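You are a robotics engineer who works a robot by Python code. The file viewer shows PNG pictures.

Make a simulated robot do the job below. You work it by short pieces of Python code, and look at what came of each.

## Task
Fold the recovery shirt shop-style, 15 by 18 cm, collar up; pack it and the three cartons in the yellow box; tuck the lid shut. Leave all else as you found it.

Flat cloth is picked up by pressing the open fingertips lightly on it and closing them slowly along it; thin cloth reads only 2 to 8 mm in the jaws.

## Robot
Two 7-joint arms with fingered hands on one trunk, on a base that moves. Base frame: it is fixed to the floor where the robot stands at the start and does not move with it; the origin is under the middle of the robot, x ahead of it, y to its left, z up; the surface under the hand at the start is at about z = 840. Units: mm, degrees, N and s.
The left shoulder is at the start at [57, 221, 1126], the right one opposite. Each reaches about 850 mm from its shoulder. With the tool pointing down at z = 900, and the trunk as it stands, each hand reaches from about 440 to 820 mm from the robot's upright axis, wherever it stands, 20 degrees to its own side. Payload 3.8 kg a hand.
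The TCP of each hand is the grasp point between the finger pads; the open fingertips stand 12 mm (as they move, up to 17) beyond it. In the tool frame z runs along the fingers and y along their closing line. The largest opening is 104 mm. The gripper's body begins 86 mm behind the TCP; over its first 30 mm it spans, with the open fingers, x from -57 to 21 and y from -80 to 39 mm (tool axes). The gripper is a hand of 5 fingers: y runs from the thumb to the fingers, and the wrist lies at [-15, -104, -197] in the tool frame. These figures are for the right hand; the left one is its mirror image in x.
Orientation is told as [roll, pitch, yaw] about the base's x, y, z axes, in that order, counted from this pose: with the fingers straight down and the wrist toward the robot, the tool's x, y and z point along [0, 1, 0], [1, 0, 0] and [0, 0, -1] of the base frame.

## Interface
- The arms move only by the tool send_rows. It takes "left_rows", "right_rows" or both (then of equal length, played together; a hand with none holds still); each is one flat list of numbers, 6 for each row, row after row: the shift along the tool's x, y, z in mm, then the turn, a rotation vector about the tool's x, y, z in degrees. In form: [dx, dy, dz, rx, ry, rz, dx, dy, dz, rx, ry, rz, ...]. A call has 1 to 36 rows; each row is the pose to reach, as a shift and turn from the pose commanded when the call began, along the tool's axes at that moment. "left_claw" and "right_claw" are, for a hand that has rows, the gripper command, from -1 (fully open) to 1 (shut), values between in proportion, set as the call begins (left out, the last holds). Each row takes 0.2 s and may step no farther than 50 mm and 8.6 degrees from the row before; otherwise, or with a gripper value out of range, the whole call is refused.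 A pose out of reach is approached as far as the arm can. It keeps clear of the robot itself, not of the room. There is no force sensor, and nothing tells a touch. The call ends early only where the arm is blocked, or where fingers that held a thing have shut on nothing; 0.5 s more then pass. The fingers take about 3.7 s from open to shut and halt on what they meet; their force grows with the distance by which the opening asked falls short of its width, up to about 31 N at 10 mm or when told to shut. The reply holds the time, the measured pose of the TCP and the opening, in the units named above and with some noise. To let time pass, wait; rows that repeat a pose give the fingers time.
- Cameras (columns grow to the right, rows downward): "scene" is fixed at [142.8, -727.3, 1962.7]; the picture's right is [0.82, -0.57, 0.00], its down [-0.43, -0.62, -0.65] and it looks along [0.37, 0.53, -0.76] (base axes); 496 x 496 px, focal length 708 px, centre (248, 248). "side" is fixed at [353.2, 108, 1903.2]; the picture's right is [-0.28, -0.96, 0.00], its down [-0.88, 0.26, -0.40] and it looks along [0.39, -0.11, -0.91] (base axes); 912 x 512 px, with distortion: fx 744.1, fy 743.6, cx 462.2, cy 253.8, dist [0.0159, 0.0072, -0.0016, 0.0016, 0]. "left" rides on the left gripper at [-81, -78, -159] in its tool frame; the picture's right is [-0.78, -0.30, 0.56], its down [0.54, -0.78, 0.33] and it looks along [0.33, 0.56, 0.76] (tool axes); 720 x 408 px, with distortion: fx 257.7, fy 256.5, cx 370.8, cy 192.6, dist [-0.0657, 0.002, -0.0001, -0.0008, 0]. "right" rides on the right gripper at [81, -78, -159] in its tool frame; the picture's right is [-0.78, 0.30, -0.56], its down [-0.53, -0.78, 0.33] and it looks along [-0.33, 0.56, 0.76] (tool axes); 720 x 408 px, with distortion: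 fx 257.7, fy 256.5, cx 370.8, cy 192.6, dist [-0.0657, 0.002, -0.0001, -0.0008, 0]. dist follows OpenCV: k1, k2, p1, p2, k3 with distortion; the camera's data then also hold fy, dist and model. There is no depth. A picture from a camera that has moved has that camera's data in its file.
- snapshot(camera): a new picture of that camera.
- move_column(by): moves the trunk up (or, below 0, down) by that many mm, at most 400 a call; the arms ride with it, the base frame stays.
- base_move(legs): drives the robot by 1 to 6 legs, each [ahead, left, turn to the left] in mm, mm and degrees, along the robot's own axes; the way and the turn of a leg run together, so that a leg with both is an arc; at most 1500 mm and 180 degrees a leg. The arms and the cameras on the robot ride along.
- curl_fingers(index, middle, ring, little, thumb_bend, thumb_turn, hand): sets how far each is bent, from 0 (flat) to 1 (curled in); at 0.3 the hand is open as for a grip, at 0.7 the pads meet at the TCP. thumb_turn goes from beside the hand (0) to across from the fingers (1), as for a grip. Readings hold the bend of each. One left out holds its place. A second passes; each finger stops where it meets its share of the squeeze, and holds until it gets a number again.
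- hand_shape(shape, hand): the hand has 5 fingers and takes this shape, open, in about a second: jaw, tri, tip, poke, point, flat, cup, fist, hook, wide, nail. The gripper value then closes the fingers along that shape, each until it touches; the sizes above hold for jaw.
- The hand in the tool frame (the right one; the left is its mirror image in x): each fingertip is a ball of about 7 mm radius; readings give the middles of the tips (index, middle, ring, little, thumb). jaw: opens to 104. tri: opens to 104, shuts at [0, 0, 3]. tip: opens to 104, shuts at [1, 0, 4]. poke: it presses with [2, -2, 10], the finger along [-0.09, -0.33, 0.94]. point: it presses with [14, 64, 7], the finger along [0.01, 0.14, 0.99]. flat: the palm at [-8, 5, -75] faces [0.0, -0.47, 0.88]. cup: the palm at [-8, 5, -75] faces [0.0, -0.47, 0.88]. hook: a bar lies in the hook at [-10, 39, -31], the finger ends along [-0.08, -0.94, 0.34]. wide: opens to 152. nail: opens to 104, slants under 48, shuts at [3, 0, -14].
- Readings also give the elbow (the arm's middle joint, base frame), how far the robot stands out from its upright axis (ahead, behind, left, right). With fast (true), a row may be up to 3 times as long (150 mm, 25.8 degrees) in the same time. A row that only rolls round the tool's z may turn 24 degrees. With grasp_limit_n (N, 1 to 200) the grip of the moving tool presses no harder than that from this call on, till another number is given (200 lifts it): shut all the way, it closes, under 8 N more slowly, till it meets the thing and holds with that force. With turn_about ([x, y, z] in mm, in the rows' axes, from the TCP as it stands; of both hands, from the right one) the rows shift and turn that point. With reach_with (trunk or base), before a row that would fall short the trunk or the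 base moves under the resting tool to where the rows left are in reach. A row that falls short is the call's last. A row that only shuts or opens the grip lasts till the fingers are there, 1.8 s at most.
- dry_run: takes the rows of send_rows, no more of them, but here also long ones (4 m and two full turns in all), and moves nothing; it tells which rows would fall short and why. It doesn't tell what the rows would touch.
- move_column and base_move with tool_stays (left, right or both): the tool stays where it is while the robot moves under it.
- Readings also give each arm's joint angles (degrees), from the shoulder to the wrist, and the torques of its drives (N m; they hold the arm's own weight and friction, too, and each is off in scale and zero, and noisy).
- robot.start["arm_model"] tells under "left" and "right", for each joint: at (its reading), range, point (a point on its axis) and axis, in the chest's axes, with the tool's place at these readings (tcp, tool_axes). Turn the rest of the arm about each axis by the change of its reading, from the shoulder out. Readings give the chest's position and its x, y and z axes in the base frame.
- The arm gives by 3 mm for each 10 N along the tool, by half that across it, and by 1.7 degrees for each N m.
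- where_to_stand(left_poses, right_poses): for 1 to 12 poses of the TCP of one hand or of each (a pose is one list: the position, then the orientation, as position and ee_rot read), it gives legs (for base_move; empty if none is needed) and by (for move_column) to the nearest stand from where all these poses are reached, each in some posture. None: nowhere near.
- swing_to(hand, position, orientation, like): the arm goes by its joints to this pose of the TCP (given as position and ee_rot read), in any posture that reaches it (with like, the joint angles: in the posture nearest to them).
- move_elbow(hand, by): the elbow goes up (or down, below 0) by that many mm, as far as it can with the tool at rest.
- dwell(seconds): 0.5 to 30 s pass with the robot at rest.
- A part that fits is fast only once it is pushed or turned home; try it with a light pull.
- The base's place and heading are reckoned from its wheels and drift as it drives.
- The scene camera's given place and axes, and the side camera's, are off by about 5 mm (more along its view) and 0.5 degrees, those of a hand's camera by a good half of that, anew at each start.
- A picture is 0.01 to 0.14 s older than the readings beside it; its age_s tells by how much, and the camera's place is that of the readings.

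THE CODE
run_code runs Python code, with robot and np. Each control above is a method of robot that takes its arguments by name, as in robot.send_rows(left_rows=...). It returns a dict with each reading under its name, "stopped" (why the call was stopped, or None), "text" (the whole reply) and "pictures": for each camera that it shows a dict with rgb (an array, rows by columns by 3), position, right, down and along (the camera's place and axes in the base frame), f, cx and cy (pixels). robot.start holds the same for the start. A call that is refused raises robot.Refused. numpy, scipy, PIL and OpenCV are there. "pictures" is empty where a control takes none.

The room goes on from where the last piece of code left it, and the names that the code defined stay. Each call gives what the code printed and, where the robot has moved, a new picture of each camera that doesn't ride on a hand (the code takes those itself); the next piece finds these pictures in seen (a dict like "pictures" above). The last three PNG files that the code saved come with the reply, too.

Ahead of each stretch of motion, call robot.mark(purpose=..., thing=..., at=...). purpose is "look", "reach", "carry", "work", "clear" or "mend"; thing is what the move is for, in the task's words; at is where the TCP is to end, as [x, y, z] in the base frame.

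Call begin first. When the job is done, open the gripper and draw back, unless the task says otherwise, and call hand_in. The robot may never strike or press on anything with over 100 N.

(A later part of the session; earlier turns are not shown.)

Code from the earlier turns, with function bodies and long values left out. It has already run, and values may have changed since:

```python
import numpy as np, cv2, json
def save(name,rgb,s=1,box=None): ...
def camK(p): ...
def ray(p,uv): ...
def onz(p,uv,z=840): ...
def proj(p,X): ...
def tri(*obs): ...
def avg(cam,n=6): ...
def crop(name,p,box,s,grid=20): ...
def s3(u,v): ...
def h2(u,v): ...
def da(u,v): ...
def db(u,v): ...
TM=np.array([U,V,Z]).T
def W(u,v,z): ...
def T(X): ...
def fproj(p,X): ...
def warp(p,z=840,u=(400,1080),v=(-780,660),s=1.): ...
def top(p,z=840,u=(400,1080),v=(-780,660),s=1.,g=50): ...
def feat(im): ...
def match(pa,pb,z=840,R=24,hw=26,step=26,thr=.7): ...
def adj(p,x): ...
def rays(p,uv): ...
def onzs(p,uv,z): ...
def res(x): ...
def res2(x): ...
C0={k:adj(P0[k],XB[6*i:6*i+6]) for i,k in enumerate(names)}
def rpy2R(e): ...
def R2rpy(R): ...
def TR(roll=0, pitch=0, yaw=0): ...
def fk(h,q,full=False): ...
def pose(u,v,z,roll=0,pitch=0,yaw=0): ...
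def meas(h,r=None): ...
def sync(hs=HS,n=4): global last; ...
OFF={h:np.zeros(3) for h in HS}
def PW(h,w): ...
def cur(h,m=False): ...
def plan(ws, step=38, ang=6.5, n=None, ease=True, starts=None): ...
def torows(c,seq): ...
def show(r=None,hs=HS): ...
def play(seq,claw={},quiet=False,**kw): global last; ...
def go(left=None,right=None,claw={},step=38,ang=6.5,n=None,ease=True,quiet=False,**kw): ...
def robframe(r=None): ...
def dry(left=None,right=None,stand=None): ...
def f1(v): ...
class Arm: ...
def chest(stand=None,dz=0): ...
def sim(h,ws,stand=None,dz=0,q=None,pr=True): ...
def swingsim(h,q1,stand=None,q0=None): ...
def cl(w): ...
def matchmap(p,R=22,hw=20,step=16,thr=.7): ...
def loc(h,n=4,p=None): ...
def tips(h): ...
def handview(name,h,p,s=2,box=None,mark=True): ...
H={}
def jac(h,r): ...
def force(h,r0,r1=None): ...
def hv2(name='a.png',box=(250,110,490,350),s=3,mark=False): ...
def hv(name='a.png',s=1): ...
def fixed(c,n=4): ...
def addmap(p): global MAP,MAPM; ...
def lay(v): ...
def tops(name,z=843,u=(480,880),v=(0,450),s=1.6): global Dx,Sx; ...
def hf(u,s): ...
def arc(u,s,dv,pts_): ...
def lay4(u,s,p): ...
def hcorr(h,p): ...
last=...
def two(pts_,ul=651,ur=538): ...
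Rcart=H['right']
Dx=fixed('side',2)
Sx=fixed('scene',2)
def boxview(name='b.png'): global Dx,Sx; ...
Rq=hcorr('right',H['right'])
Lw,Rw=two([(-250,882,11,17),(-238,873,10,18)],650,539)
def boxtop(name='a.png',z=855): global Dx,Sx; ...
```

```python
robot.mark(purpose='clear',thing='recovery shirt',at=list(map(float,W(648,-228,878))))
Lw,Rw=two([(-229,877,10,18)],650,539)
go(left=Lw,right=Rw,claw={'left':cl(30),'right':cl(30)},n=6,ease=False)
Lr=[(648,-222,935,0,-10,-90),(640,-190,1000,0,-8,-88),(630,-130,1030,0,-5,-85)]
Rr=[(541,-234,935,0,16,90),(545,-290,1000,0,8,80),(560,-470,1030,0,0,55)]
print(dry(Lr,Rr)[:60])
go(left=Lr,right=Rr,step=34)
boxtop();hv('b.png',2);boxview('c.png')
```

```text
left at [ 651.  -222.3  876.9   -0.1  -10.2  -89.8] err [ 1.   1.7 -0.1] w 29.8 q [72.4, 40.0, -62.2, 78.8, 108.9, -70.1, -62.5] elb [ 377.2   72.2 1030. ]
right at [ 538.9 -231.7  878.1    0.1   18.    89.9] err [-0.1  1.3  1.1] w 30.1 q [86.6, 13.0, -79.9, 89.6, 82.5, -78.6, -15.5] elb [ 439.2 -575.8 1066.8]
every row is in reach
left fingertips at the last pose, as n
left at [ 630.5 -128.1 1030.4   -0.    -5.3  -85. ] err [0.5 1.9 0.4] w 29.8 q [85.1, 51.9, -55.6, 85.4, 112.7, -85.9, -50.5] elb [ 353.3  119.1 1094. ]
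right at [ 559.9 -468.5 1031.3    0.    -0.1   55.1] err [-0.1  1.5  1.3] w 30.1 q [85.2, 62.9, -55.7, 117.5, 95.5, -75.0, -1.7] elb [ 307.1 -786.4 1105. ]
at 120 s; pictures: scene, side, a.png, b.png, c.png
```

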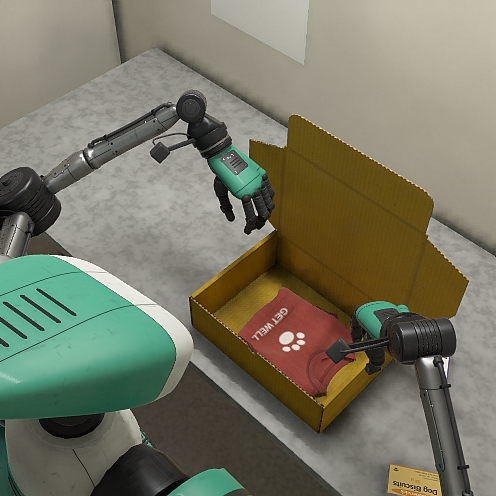

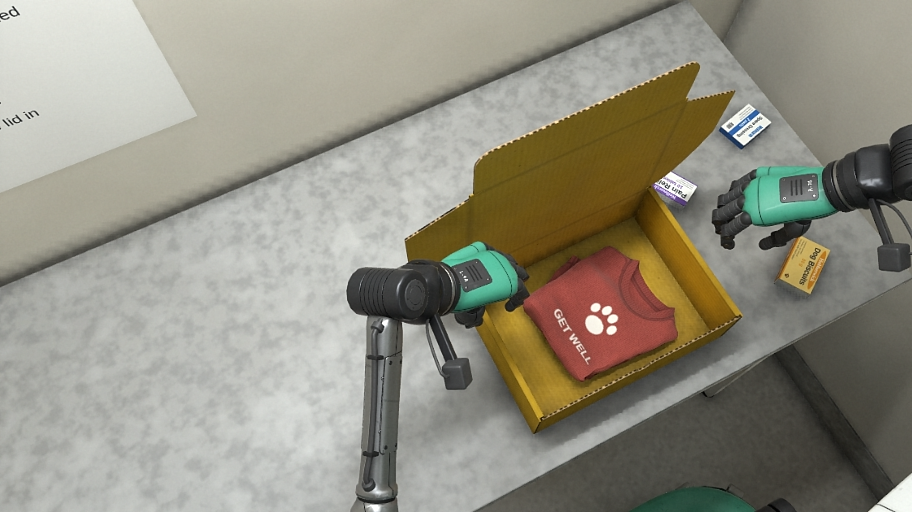

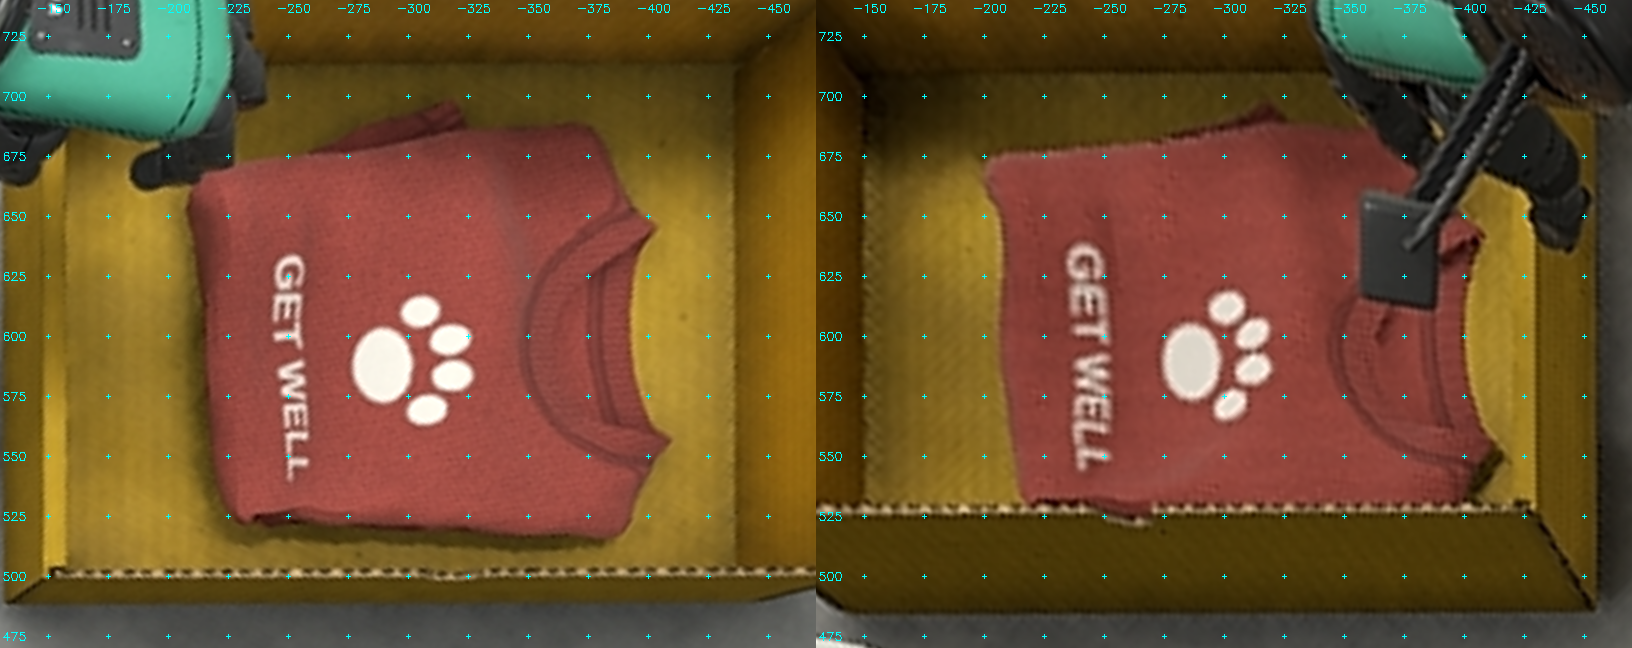

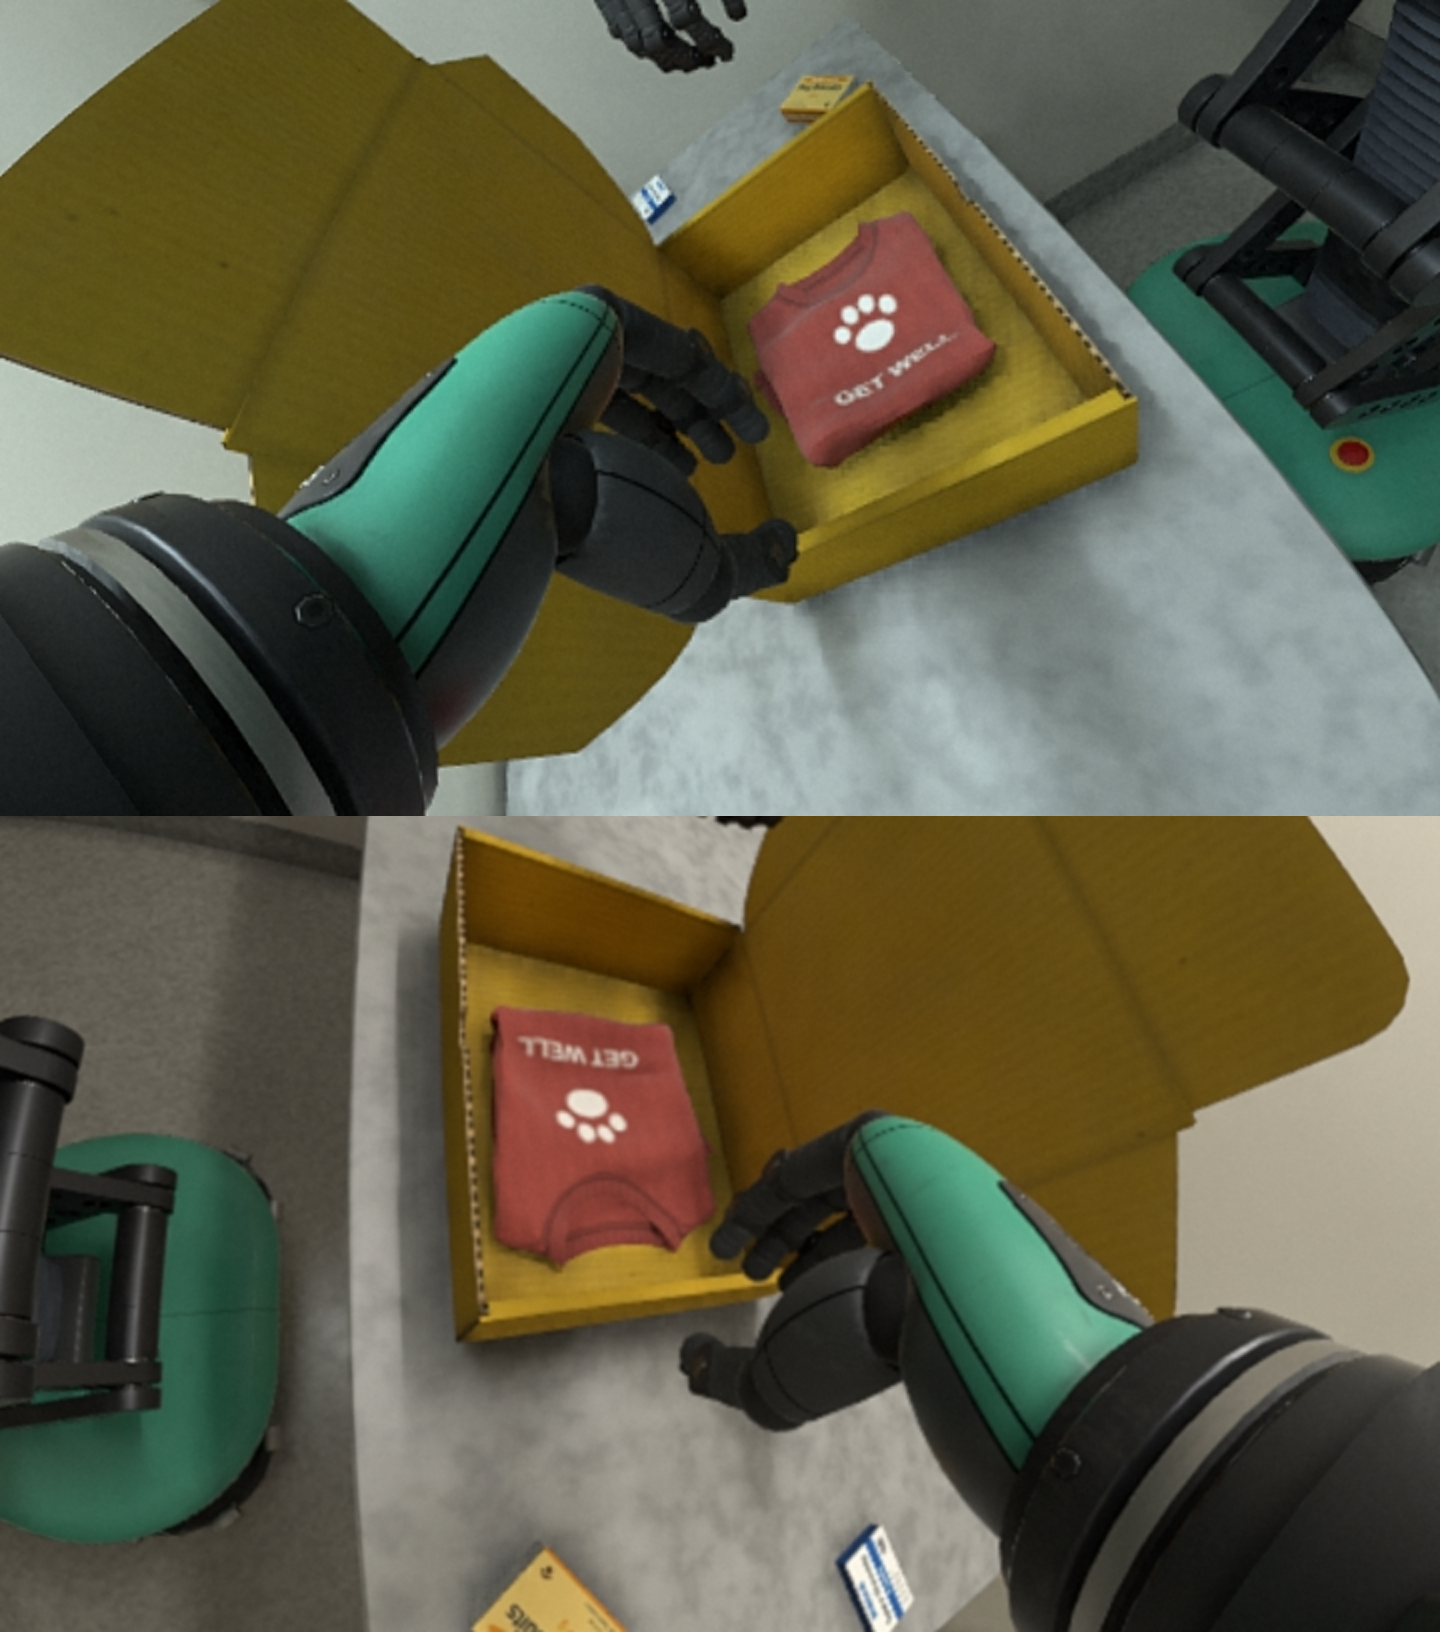

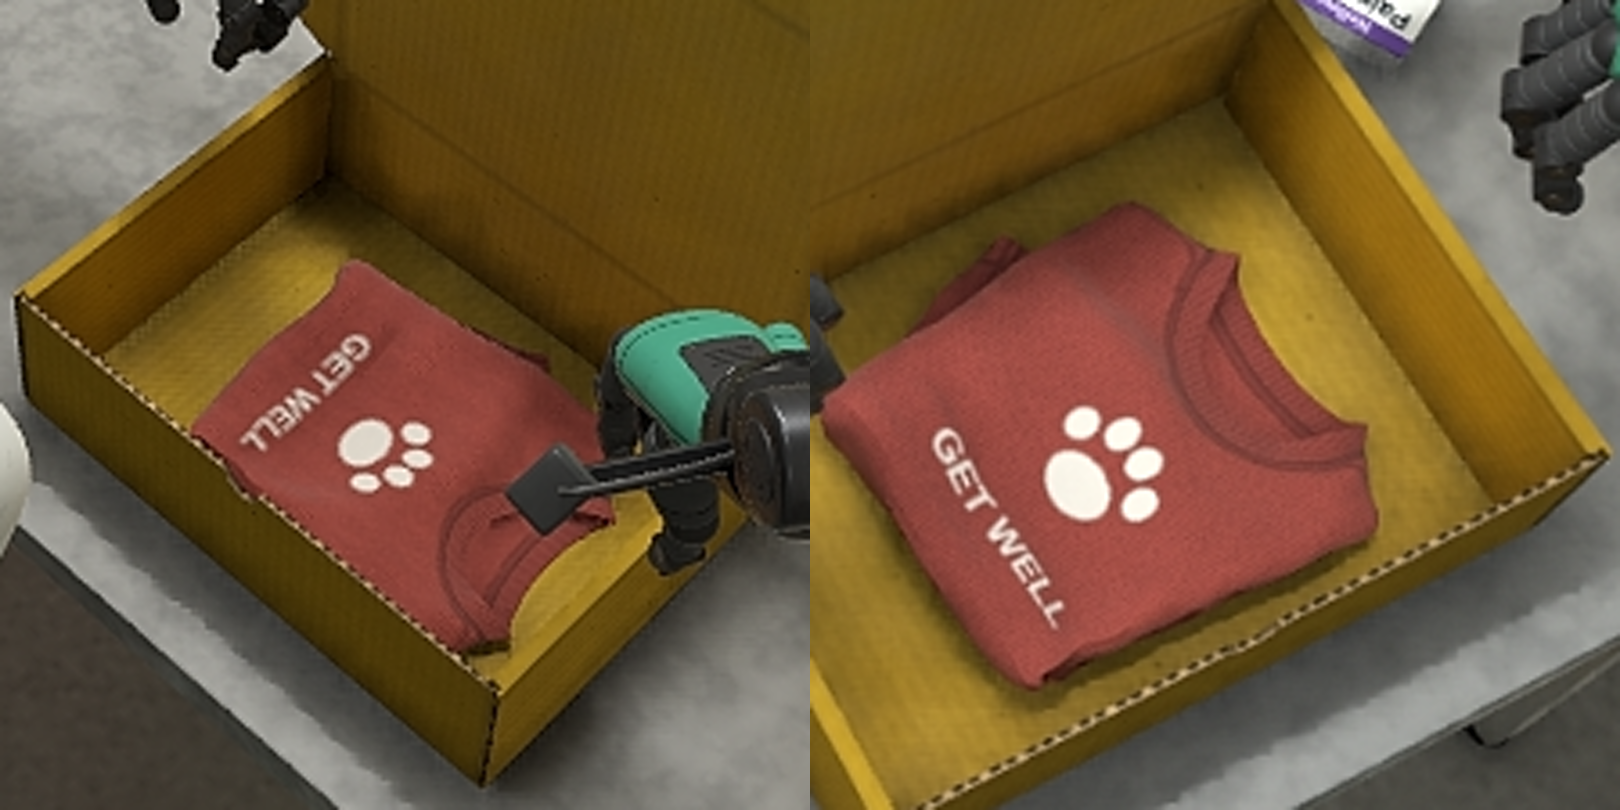

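```python
Lq,_=loc('left',p=H['left']);Rq,_=loc('right',p=H['right'])
def sd(u,v): return (520+(u-810+.5)/3.6-.5,190+(v+.5)/3.6-.5)
def ss(u,v): return (185+(u+.5)/3.6-.5,215+(v+.5)/3.6-.5)
def r2(u,v): return h2(u,v-816)
for n_,o in [('paw',[(Dx,sd(1078,486)),(Sx,ss(365,443)),(Lq,h2(876,335)),(Rq,r2(586,1103))]),('collar near',[(Dx,sd(1366,425)),(Lq,h2(860,223)),(Rq,r2(560,1268))]),('collar far',[(Dx,sd(1237,255)),(Lq,h2(777,287)),(Rq,r2(676,1250))]),('sh near',[(Dx,sd(1375,533)),(Lq,h2(908,213)),(Rq,r2(498,1241))]),('sh far',[(Dx,sd(1133,203)),(Lq,h2(749,322))]),('fold near',[(Dx,sd(1035,686)),(Lq,h2(996,347)),(Rq,r2(497,1008))]),('fold far',[(Sx,ss(348,262)),(Lq,h2(815,463)),(Rq,r2(667,1026))]),('hem',[(Dx,sd(1005,238)),(Lq,h2(756,376)),(Sx,ss(545,355))])]:
    X,e=tri(*o);print(n_,T(X),e)
def outline(p,z=856):
    im=warp(p,z,(480,730),(-450,-140),2).astype(int)
    m=((im[...,0]>1.35*im[...,1])&(im[...,2]>.6*im[...,1])).astype(np.uint8)
    m=cv2.morphologyEx(m,cv2.MORPH_OPEN,np.ones((3,3),np.uint8))
    c=max(cv2.findContours(m,0,1)[0],key=cv2.contourArea)
    r=cv2.minAreaRect(c);pts_=np.c_[730-c[:,0,1]/2,-140-c[:,0,0]/2]
    print('minrect %.0f x %.0f ang %.1f'%(r[1][0]/2,r[1][1]/2,r[2]),'fill %.2f'%(cv2.contourArea(c)/r[1][0]/r[1][1]),'u',pts_[:,0].min(),pts_[:,0].max(),'v',pts_[:,1].min(),pts_[:,1].max())
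    return pts_
o_=outline(Dx)
crop('a.png',H['right'],(230,80,390,250),7,0);crop('b.png',H['left'],(360,90,520,250),7,0)
```

```text
left n 184 res 0.24 cam shift [-3.4 -6.1  0.7] rot [0.4, 0.26, -1.0] tcp true-told [-5.6 -6.6 -0.3]
right n 173 res 0.17 cam shift [ 0.6 -0.9  1.3] rot [-0.16, -0.48, -0.04] tcp true-told [ 1.9 -1.4  2.2]
paw [ 586.5 -288.   859. ] [0.2, 0.5, 0.7, 0.1]
collar near [ 556.9 -411.8  849.7] [0.8, 0.4, 0.4]
collar far [ 648.9 -404.8  847.9] [1.6, 1.8, 0.7]
sh near [ 518.3 -390.5  847.7] [1.4, 0.5, 0.9]
sh far [ 684.7 -374.9  858.2] [0.6, 0.6]
fold near [ 521.9 -225.4  871. ] [2.0, 2.1, 2.2]
fold far [ 661.1 -208.9  871. ] [1.2, 1.5, 2.7]
hem [ 695.3 -317.8  856. ] [1.2, 2.3, 1.2]
minrect 185 x 190 ang 86.1 fill 0.82 u 516.0 697.0 v -406.5 -209.5
at 120 s; pictures: a.png, b.png
```

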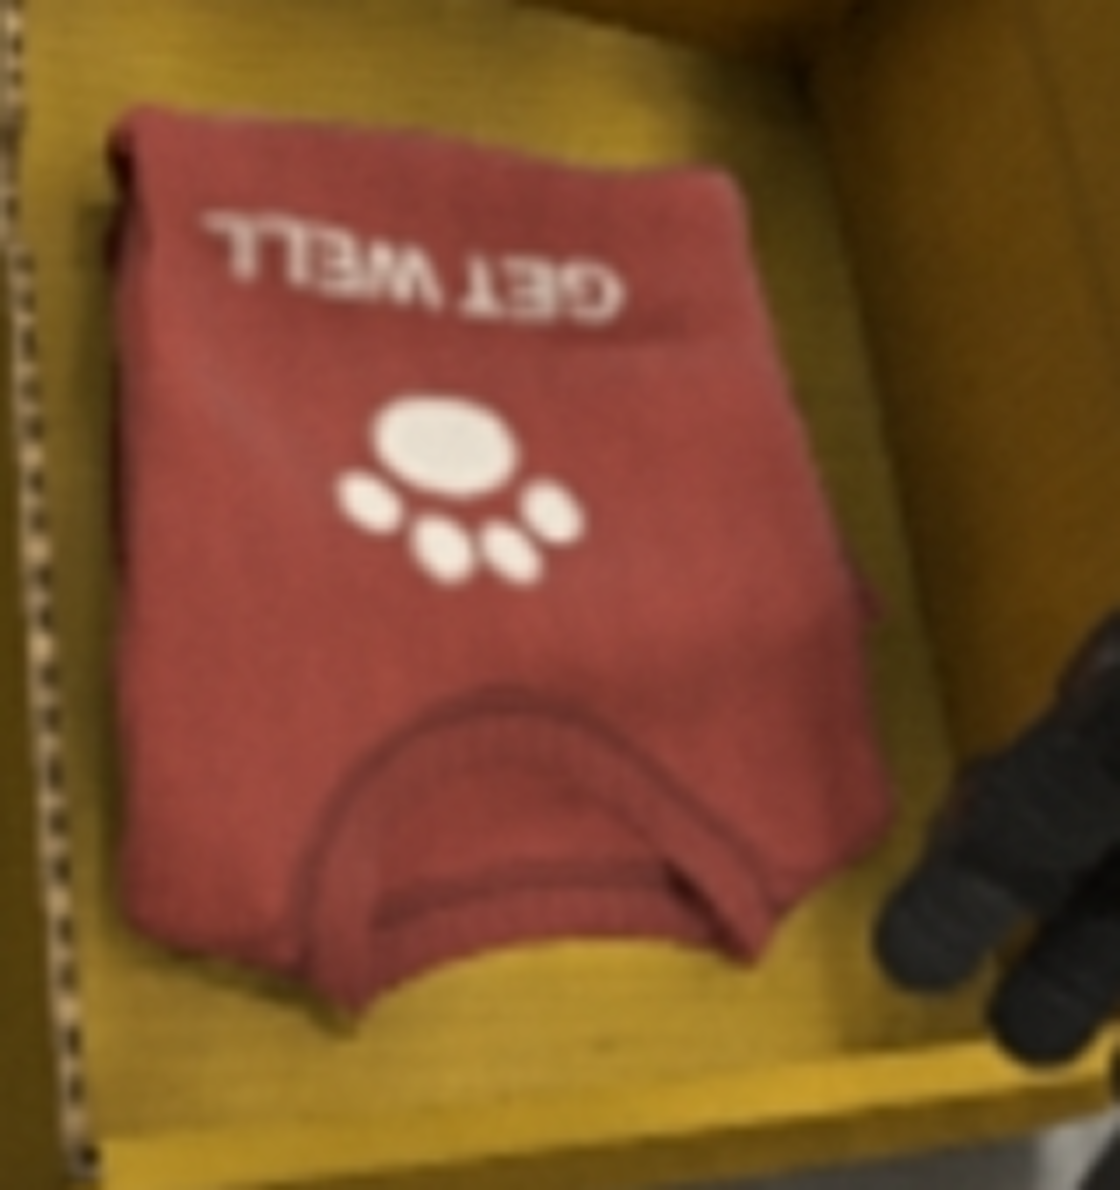

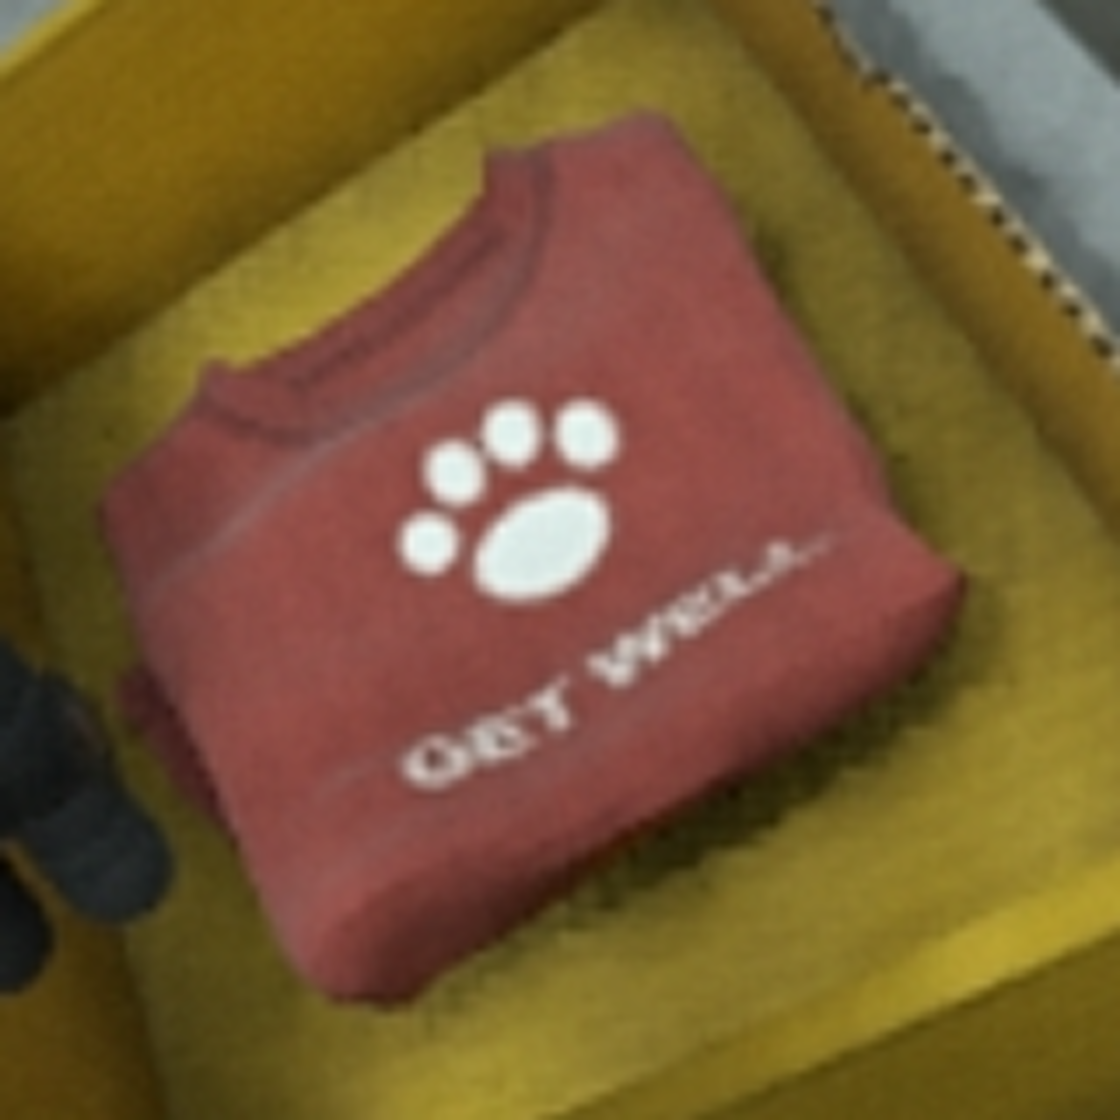

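```python
Rc2,_=loc('right',p=Rcart) if False else (hcorr('right',Rcart),None)
ims=[top(p,860,(470,840),(-760,-470),2.2,25) for p in (C0['side'],C0['scene'],Rc2)]
save('a.png',np.hstack(ims))
crop('b.png',C0['side'],(640,90,850,310),6,10)
```

```text
at 120 s; pictures: a.png, b.png
```

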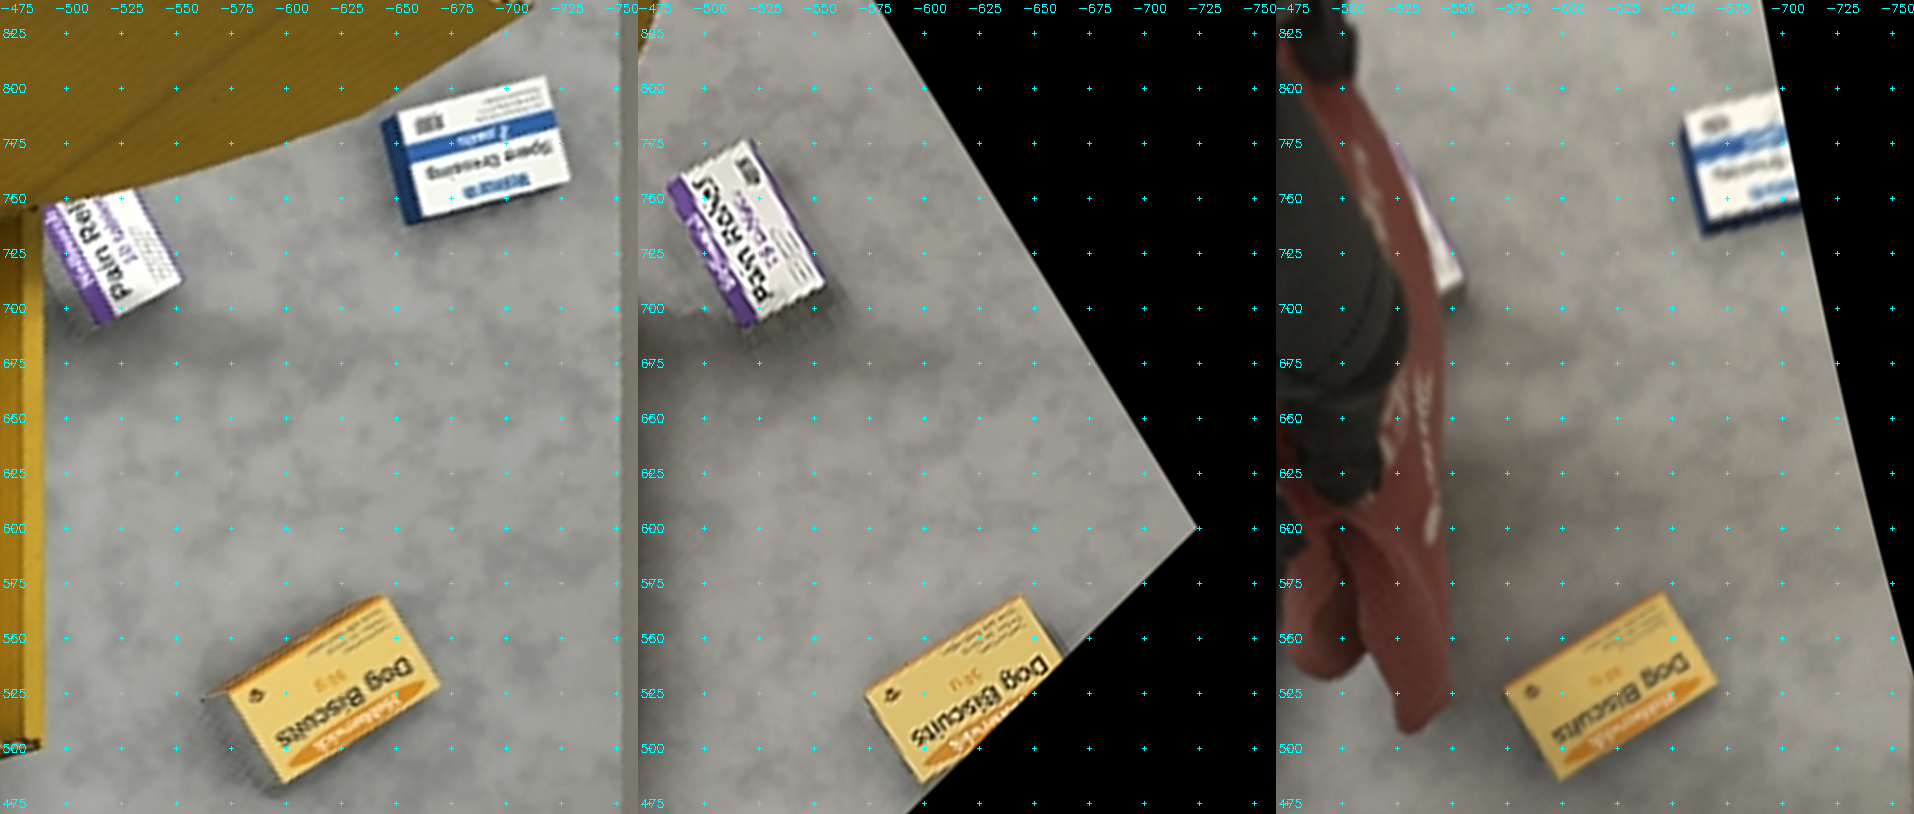

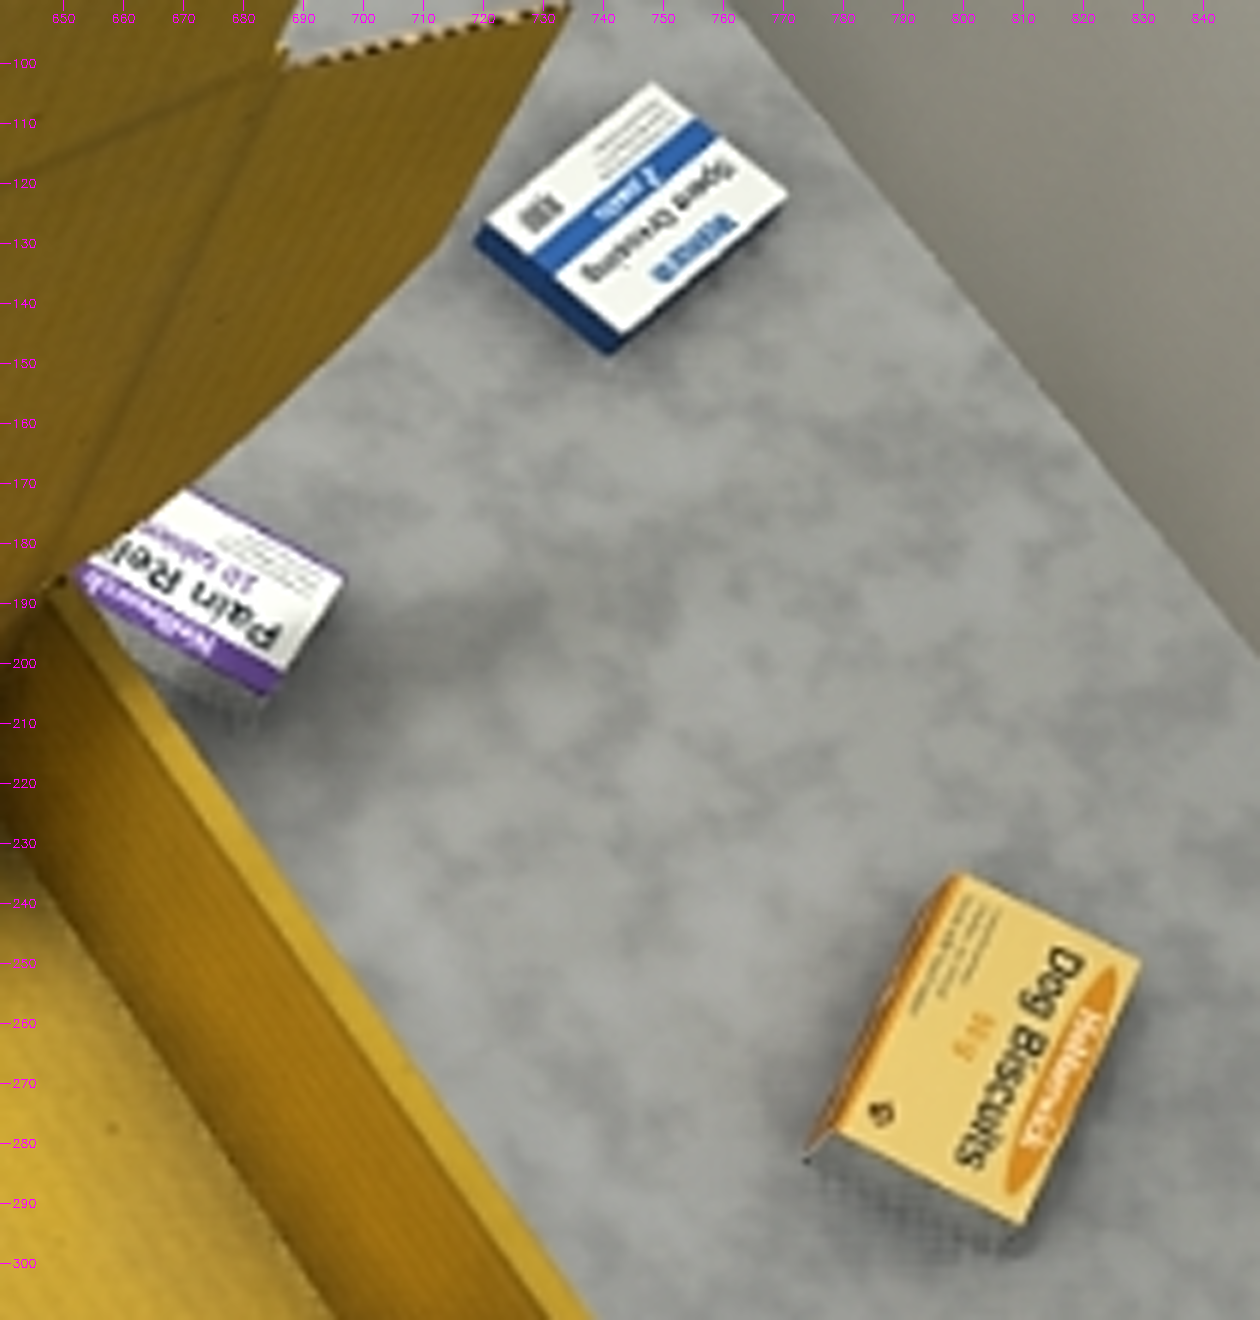

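```python
def jawtips(w):
    a=w/2+7.3
    return np.array([[6,a,3.7],[-11,a,4],[-27.5,a+1,0],[-42.5,a+1.5-max(0,w-50)*.06,-12-max(0,w-50)*.13],[0,-a-.5,3]])
def handpts(h,tp=None):
    # spheres (x,y,z,r) in the tool frame ; tp given for the right hand's frame
    sx=1 if h=='right' else -1
    tp=np.array(last[h+'_fingertips'])*[sx,1,1] if tp is None else np.array(tp)
    S_=[];N_=[]
    def cap(a,b,r0,r1,n,nm):
        for t in np.linspace(0,1,n): S_.append(np.r_[np.array(a)+(np.array(b)-a)*t,r0+(r1-r0)*t]);N_.append(nm)
    for x in (9,-5,-19,-33,-43): cap([max(x,-36) if x<0 else x-3,-42,-113],[x,24-(6 if x<-40 else 0),-76],15,13,7,'palm')
    w0=np.array([-15,-104,-197.]);a7=np.array([0,.602,.799])
    cap(w0+a7*40,w0+a7*78,36,36,4,'flange');cap(w0,w0,44,44,1,'wrist')
    cap([81,-80,-163],[81,-80,-163],22,22,1,'cam');cap([20,-72,-155],[70,-80,-163],9,9,4,'cam')
    for i,(m,l1,l2) in enumerate([((11,28,-72),40,44),((-8,30,-72),44,46),((-26,28,-73),41,44),((-45,22,-76),34,38)]):
        m=np.array(m,float);d=tp[i]-m;L=np.linalg.norm(d);e=d/L;n=np.array([0,e[2],-e[1]]);n/=np.linalg.norm(n)
        a=(l1*l1-l2*l2+L*L)/(2*L);pip=m+e*a+n*np.sqrt(max(l1*l1-a*a,0))
        cap(m,pip,10,9,5,'f%d'%i);cap(pip,tp[i],9,7,6,'f%d'%i)
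    b=np.array([2,-38,-88.]);d=tp[4]-b;L=np.linalg.norm(d);e=d/L;n=np.array([0,-e[2],e[1]]);n/=np.linalg.norm(n)
    mid=b+e*L*.55+n*8
    cap(b,mid,19,13,6,'thumb');cap(mid,tp[4],11,7.5,6,'thumb')
    S_=np.array(S_);S_[:,0]*=sx
    return S_,N_
def overlay(p,h,im,off,s):
    S_,_=handpts(h);P_,R_=meas(h);X=S_[:,:3]@R_.T+P_+W(*DTRUE[h]);uv=fproj(p,X)
    for x,q,r in zip(X,uv,S_[:,3]):
        cv2.circle(im,tuple(int(a) for a in (q-off+.5)*s),int(r*p['f']/((x-p['position'])@p['along'])*s),(255,255,0),1)
DTRUE={'left':np.array([-5.6,-6.6,2]),'right':np.array([2,-1.4,0.])}
ims=[]
for p,h,box in [(Dx,'left',(340,210,560,410)),(Dx,'right',(692,110,912,310)),(Sx,'left',(130,70,300,240)),(Sx,'right',(310,260,480,430))]:
    s=700/(box[2]-box[0]);im=cv2.resize(np.ascontiguousarray(p['rgb'][box[1]:box[3],box[0]:box[2]]),None,fx=s,fy=s,interpolation=2);overlay(p,h,im,np.array(box[:2]),s);ims.append(im)
save('a.png',np.vstack([np.hstack(ims[:2]),np.hstack(ims[2:])]))
```

```text
at 120 s; pictures: a.png
```

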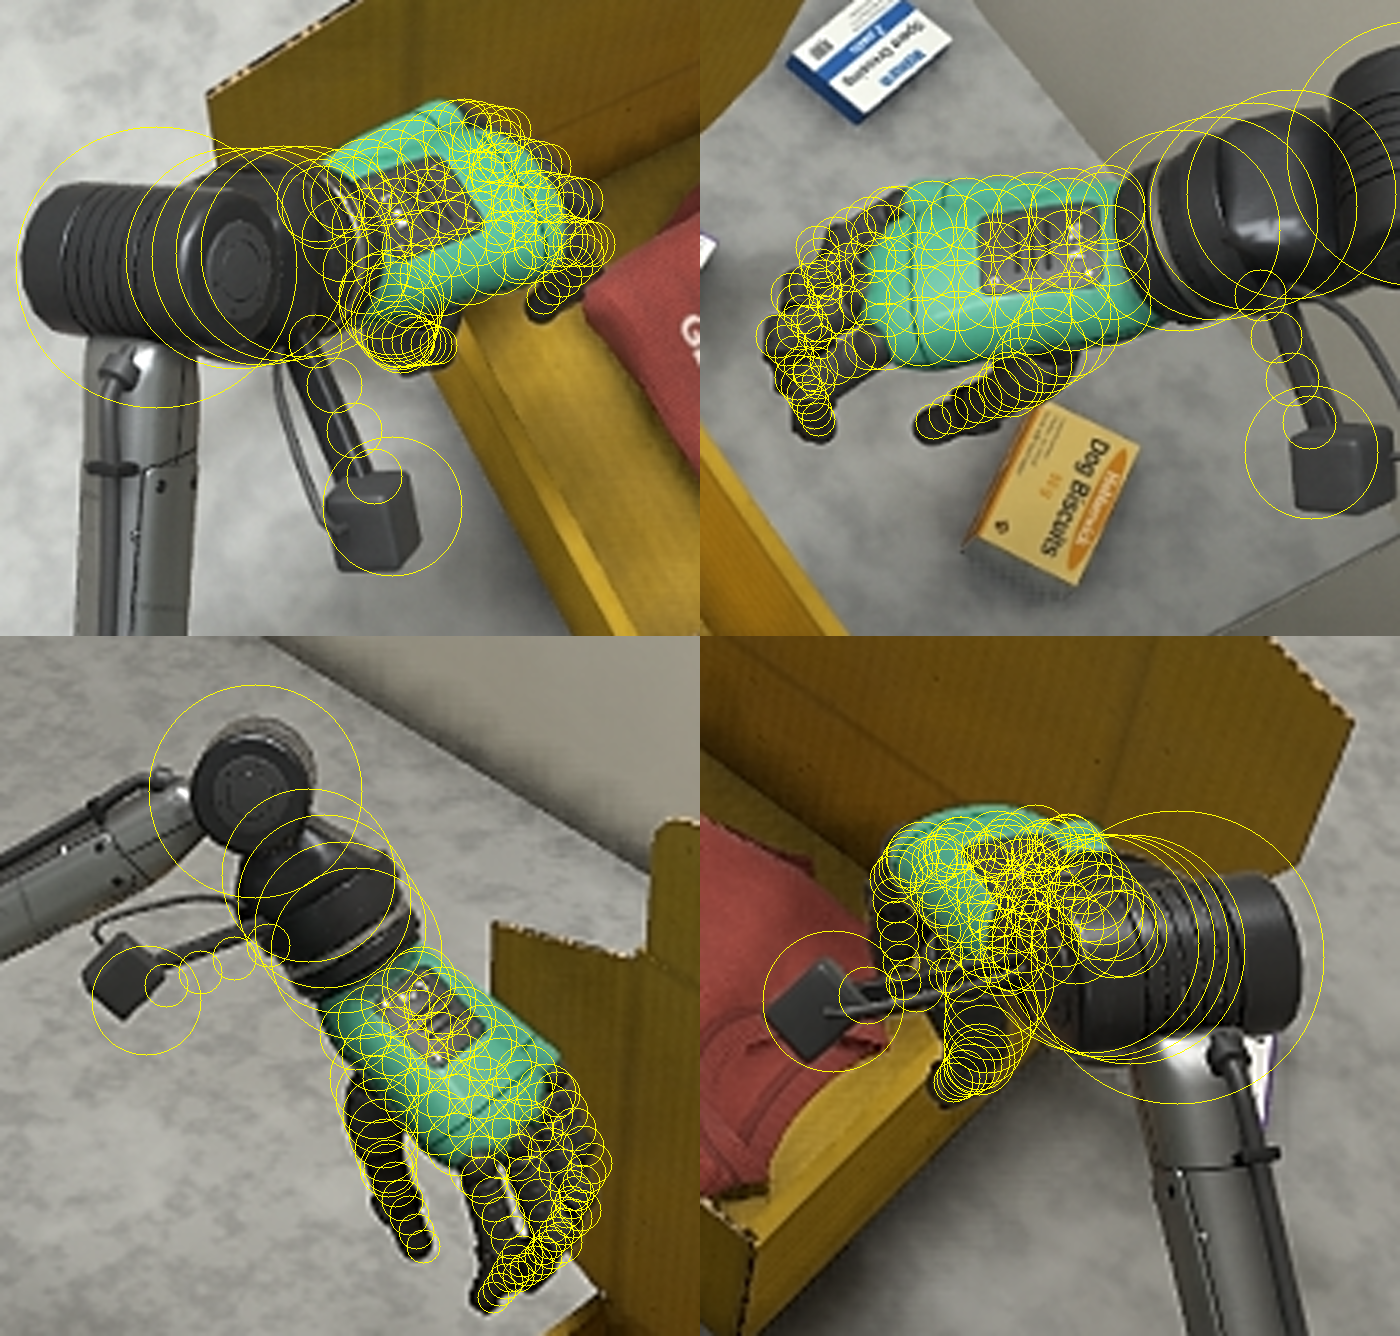

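```python
from scipy.spatial import cKDTree
def onu(p,uv,u):
    c,v=ray(p,uv);c=T(c);v=T(v);return c+v*(u-c[0])/v[0]
print('wing R curve',[onu(C0['scene'],s3(*q),718.5)[1:] for q in [(1224,970),(1260,977),(1300,972),(1335,960),(1367,945),(1407,842),(1281,716),(1283,706)]])
print('crease R',[onu(C0['side'],db(*q),717)[1:] for q in [(884,190),(840,290),(790,400)]],'crease L',[onu(C0['side'],db(*q),717)[1:] for q in [(243,490),(238,600),(234,690)]])
print('flap crease',[onu(C0['side'],db(*q),717)[1:] for q in [(300,443),(600,310),(860,192)]],'hinge',[onu(C0['side'],db(*q),717)[1:] for q in [(300,670),(500,578),(740,468)]])
print('flap',[onu(C0['scene'],s3(*q),718.5)[1:] for q in [(862,436),(866,365),(885,343),(1275,572),(1301,610),(1277,700)]])
print('wall in',T(onz(C0['side'],db(228,703),935.5)),T(onz(C0['side'],db(774,445),935.5)),T(onz(C0['side'],db(458,1131),935.5)),T(onz(C0['side'],db(1036,832),935.5)))
```

```text
wing R curve [array([-451.1,  937.5]), array([-473. ,  952.8]), array([-494. ,  979.3]), array([-510. , 1007.2]), array([-523.2, 1034.6]), array([-522.8, 1123.4]), array([-439.5, 1152.4]), array([-438.9, 1159.7])]
crease R [array([-435.3, 1152.9]), array([-437.4, 1078.3]), array([-439. ,  982.6])] crease L [array([-146.9, 1141.7]), array([-146.1, 1042.2]), array([-145.3,  943.4])]
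flap crease [array([-170.8, 1159.4]), array([-302.3, 1158.8]), array([-421.5, 1160.4])] hinge [array([-180.5,  930.1]), array([-289.4,  928.5]), array([-425.9,  926.1])]
flap [array([-150.3, 1161.5]), array([-149.9, 1212.5]), array([-162.2, 1234.6]), array([-415.2, 1238.4]), array([-433.6, 1225.4]), array([-434.9, 1161.1])]
wall in [ 715.3 -141.4  935.5] [ 717.  -443.   935.5] [ 492.8 -139.7  935.5] [ 493.6 -441.   935.5]
at 120 s; pictures: none, as the robot has not moved
```

```python
from matplotlib.path import Path as MPath
```

```text
Traceback (most recent call last):
  File "code51", line 2, in <module>
    from matplotlib.path import Path as MPath
ModuleNotFoundError: No module named 'matplotlib'
at 120 s; pictures: none, as the robot has not moved
```

```python
def polypts(poly,d=3.):
    poly=np.array(poly,np.float32);lo=poly.min(0);hi=poly.max(0)
    g=[(a,b) for a in np.arange(lo[0],hi[0]+.1,d) for b in np.arange(lo[1],hi[1]+.1,d) if cv2.pointPolygonTest(poly,(float(a),float(b)),False)>=0]
    for a,b in zip(poly,np.roll(poly,-1,0)): g+=list(np.linspace(a,b,int(np.linalg.norm(b-a)/2)+2))
    return np.array(g,float)
def rect(a,b,c,d): return polypts([(a,c),(b,c),(b,d),(a,d)])
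WING=polypts([(0,2),(12,2.5),(34,18),(55,44),(71,72),(84,100),(84,188),(0,217)])  # (w,s)
VL,VR=-146.,-439.;HU,HZ=718.5,935.;LL=224.5;FLN=77.
LID=rect(0,LL,VR,VL);FLAP=polypts([(0,-150),(55,-150),(70,-155),(77,-170),(77,-415),(70,-430),(55,-435),(0,-435)])
def walls():
    o=[];a=rect(490,720,840,935.5);b=rect(-450,-135,840,935.5)
    for v in (-135,-142,-443,-450): o.append(np.c_[a[:,0],np.full(len(a),v),a[:,1]])
    for u in (490,494,717,720): o.append(np.c_[np.full(len(b),u),b])
    return np.vstack(o)
WALLS=cKDTree(walls())
def lidframe(al):   # al: degrees forward from upright ; e along lid, n toward its inside
    a=np.radians(al);return np.array([-np.sin(a),0,np.cos(a)]),np.array([-np.cos(a),0,-np.sin(a)])
EV=np.array([0,1.,0])
def lidpt(al,s,v,d=0):
    e,n=lidframe(al);return np.array([HU,0,HZ])+np.multiply.outer(s,e)+np.multiply.outer(v,EV)+np.multiply.outer(d,n)
def wingpt(al,b,side,s,w,off=0):
    b=np.radians(b);v0=VL if side>0 else VR
    return lidpt(al,s,v0+side*(w*np.cos(b)+off*np.sin(b)),w*np.sin(b)-off*np.cos(b))
def flappt(al,g,t,v,off=0):
    g=np.radians(g);return lidpt(al,LL+t*np.cos(g)+off*np.sin(g),v,t*np.sin(g)-off*np.cos(g))
def boxtrees(al=0,bl=0,br=0,g=0):
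    return {'walls':WALLS,'lid':cKDTree(lidpt(al,LID[:,0],LID[:,1],0*LID[:,0])),'wingL':cKDTree(wingpt(al,bl,1,WING[:,1],WING[:,0])),'wingR':cKDTree(wingpt(al,br,-1,WING[:,1],WING[:,0])),'flap':cKDTree(flappt(al,g,FLAP[:,0],FLAP[:,1]))}
BT=boxtrees()
def hworld(h,w,tp=None):
    w=list(w)+[0]*(6-len(w));S_,N_=handpts(h,tp);return S_[:,:3]@rpy2R(w[3:]).T+w[:3],S_[:,3],np.array(N_)
def clear(h,w,tp=None,bt=None,pr=True,lim=25):
    X,r,N_=hworld(h,w,tp);o={}
    for k,t in (bt or BT).items():
        d=t.query(X)[0]-r-(0 if k=='walls' else 1.5);i=d.argmin();o[k]=(round(float(d[i]),1),str(N_[i]))
    d=X[:,2]-r-840;o['table']=(round(float(d.min()),1),str(N_[d.argmin()]))
    if pr: print(np.round(w).astype(int),{k:v for k,v in o.items() if v[0]<lim})
    return o
ax_=np.array([.879,.477,0]);pc=np.array([734,-518.5,0])
for roll,off,z in [(0,0,853),(0,18,853),(-15,12,854),(-25,12,855),(-15,20,854)]:
    w=list(pc-ax_*off+[0,0,z])+[roll,0,118.5];clear('right',w,jawtips(56))
    sim('right',[w])
clear('right',[728,-522,853,0,0,28.5],jawtips(90))
```

```text
[ 734 -518  853    0    0  118] {'walls': (5.5, 'f1'), 'wingR': (19.1, 'palm'), 'table': (2.0, 'f1')}
[ 734 -518  853    0    0  118] e31 m14(j6) [  87   17  -61   24   95 -101 -111] elb [ 437 -598 1079] wr [ 766 -599 1060]
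[ 718 -527  853    0    0  118] {'walls': (8.6, 'f2'), 'wingR': (19.7, 'palm'), 'table': (2.0, 'f1')}
[ 718 -527  853    0    0  118] e16 m0(j4) [  92    7  -58    2   89 -104 -122] elb [ 447 -551 1106] wr [ 767 -609 1057]
[ 723 -524  854  -15    0  118] {'walls': (11.2, 'f2'), 'wingR': (15.4, 'palm'), 'table': (1.9, 'f0')}
[ 723 -524  854  -15    0  118] e0 m22(j6) [  79   28  -54   42   98  -93 -113] elb [ 413 -652 1049] wr [ 741 -631 1050]
[ 723 -524  855  -25    0  118] {'walls': (15.2, 'f2'), 'wingR': (15.9, 'f3'), 'table': (2.1, 'f0')}
[ 723 -524  855  -25    0  118] e0 m28(j6) [  70   34  -47   56   99  -87 -115] elb [ 386 -684 1022] wr [ 712 -647 1042]
[ 716 -528  854  -15    0  118] {'walls': (15.1, 'f2'), 'wingR': (17.3, 'f3'), 'table': (1.9, 'f0')}
[ 716 -528  854  -15    0  118] e0 m22(j6) [  78   30  -55   46  100  -93 -112] elb [ 406 -663 1045] wr [ 734 -635 1050]
[ 728 -522  853    0    0   28] {'wingR': (24.3, 'palm'), 'table': (2.0, 'f1')}
at 120 s; pictures: none, as the robot has not moved
```

```python
def pathclear(h,ws,tp=None,bt=None):
    seq=plan({h:[PW(h,w) for w in ws]},step=12,ang=4,ease=False)[h];best={}
    for p,R in seq:
        e=R2rpy(TM.T@R);w=np.r_[T(p)-OFF[h],e]
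        for k,v in clear(h,w,tp,bt,False).items():
            if k not in best or v[0]<best[k][0]: best[k]=v+(np.round(w[:3]).astype(int).tolist(),)
    print(h,{k:v for k,v in best.items() if v[0]<30})
OFF['left'][:2]=[3,4];OFF['right'][:2]=[-1,1]
Rr=[(620,-560,1000,0,0,42),(712,-590,905,0,0,28.5)]
Lr=[(600,-230,1015,0,0,-45),(588,-352,975,0,0,0)]
pathclear('right',Rr,jawtips(90));pathclear('left',Lr,jawtips(104));print(dry(Lr,Rr)[:150])
robot.mark(purpose='reach',thing='recovery shirt',at=list(map(float,W(588,-352,975))))
go(left=Lr,right=Rr,claw={'left':-1,'right':cl(90)},step=34,ang=7)
last=robot.curl_fingers(hand='left',index=.08,middle=.08,ring=.08,little=.05,thumb_bend=.08,thumb_turn=1.0)
print(last['left_fingertips'],last['left_bend']);show()
H['left']=avg('left',4);Lq,d=loc('left',p=H['left']);handview('a.png','left',H['left'])
```

```text
right {'wingR': (18.0, 'f1', [647, -571, 980])}
left {}
every row is in reach
left fingertips at the last pose, as now bent (base frame): [[667.0, -236.0, 965.0], [664.0, -219.0, 965.0], [662.0, -203.0, 969
left at [ 588.2 -350.2  975.2    0.2   -0.1    0.1] err [0.2 1.8 0.2] w 96.6 q [94.2, 22.3, -78.4, 109.2, 51.2, -96.5, 80.7] elb [ 435.8  -12.  1107. ]
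right at [ 712.  -589.1  906.     0.1    0.2   28.6] err [0.  0.9 1. ] w 90.9 q [76.5, 57.8, -62.4, 88.3, 79.2, -60.6, -2.3] elb [ 322.  -770.8 1069.9]
[[-9.6, 85.6, -13.9], [11.1, 95.7, -9.3], [30.3, 88.9, -16.0], [50.5, 69.5, -27.6], [-0.5, -76.1, -6.7]] [0.1, 0.08, 0.08, 0.12, 0.07, 0.98]
left at [ 588.3 -350.   975.2    0.1   -0.1    0. ] err [0.3 2.  0.2] w 147.2 q [94.2, 22.4, -78.4, 109.2, 51.2, -96.4, 80.6] elb [ 436.1  -11.1 1107. ]
right at [ 711.9 -589.   906.2   -0.     0.2   28.6] err [-0.1  1.   1.2] w 90.9 q [76.5, 57.9, -62.4, 88.4, 79.1, -60.6, -2.3] elb [ 322.  -770.8 1069.9]
left n 98 res 0.17 cam shift [-4.8  1.8 -2.7] rot [0.52, -0.1, 0.02] tcp true-told [-4.6  3.3 -1.8]
at 125 s; pictures: scene, side, a.png
```

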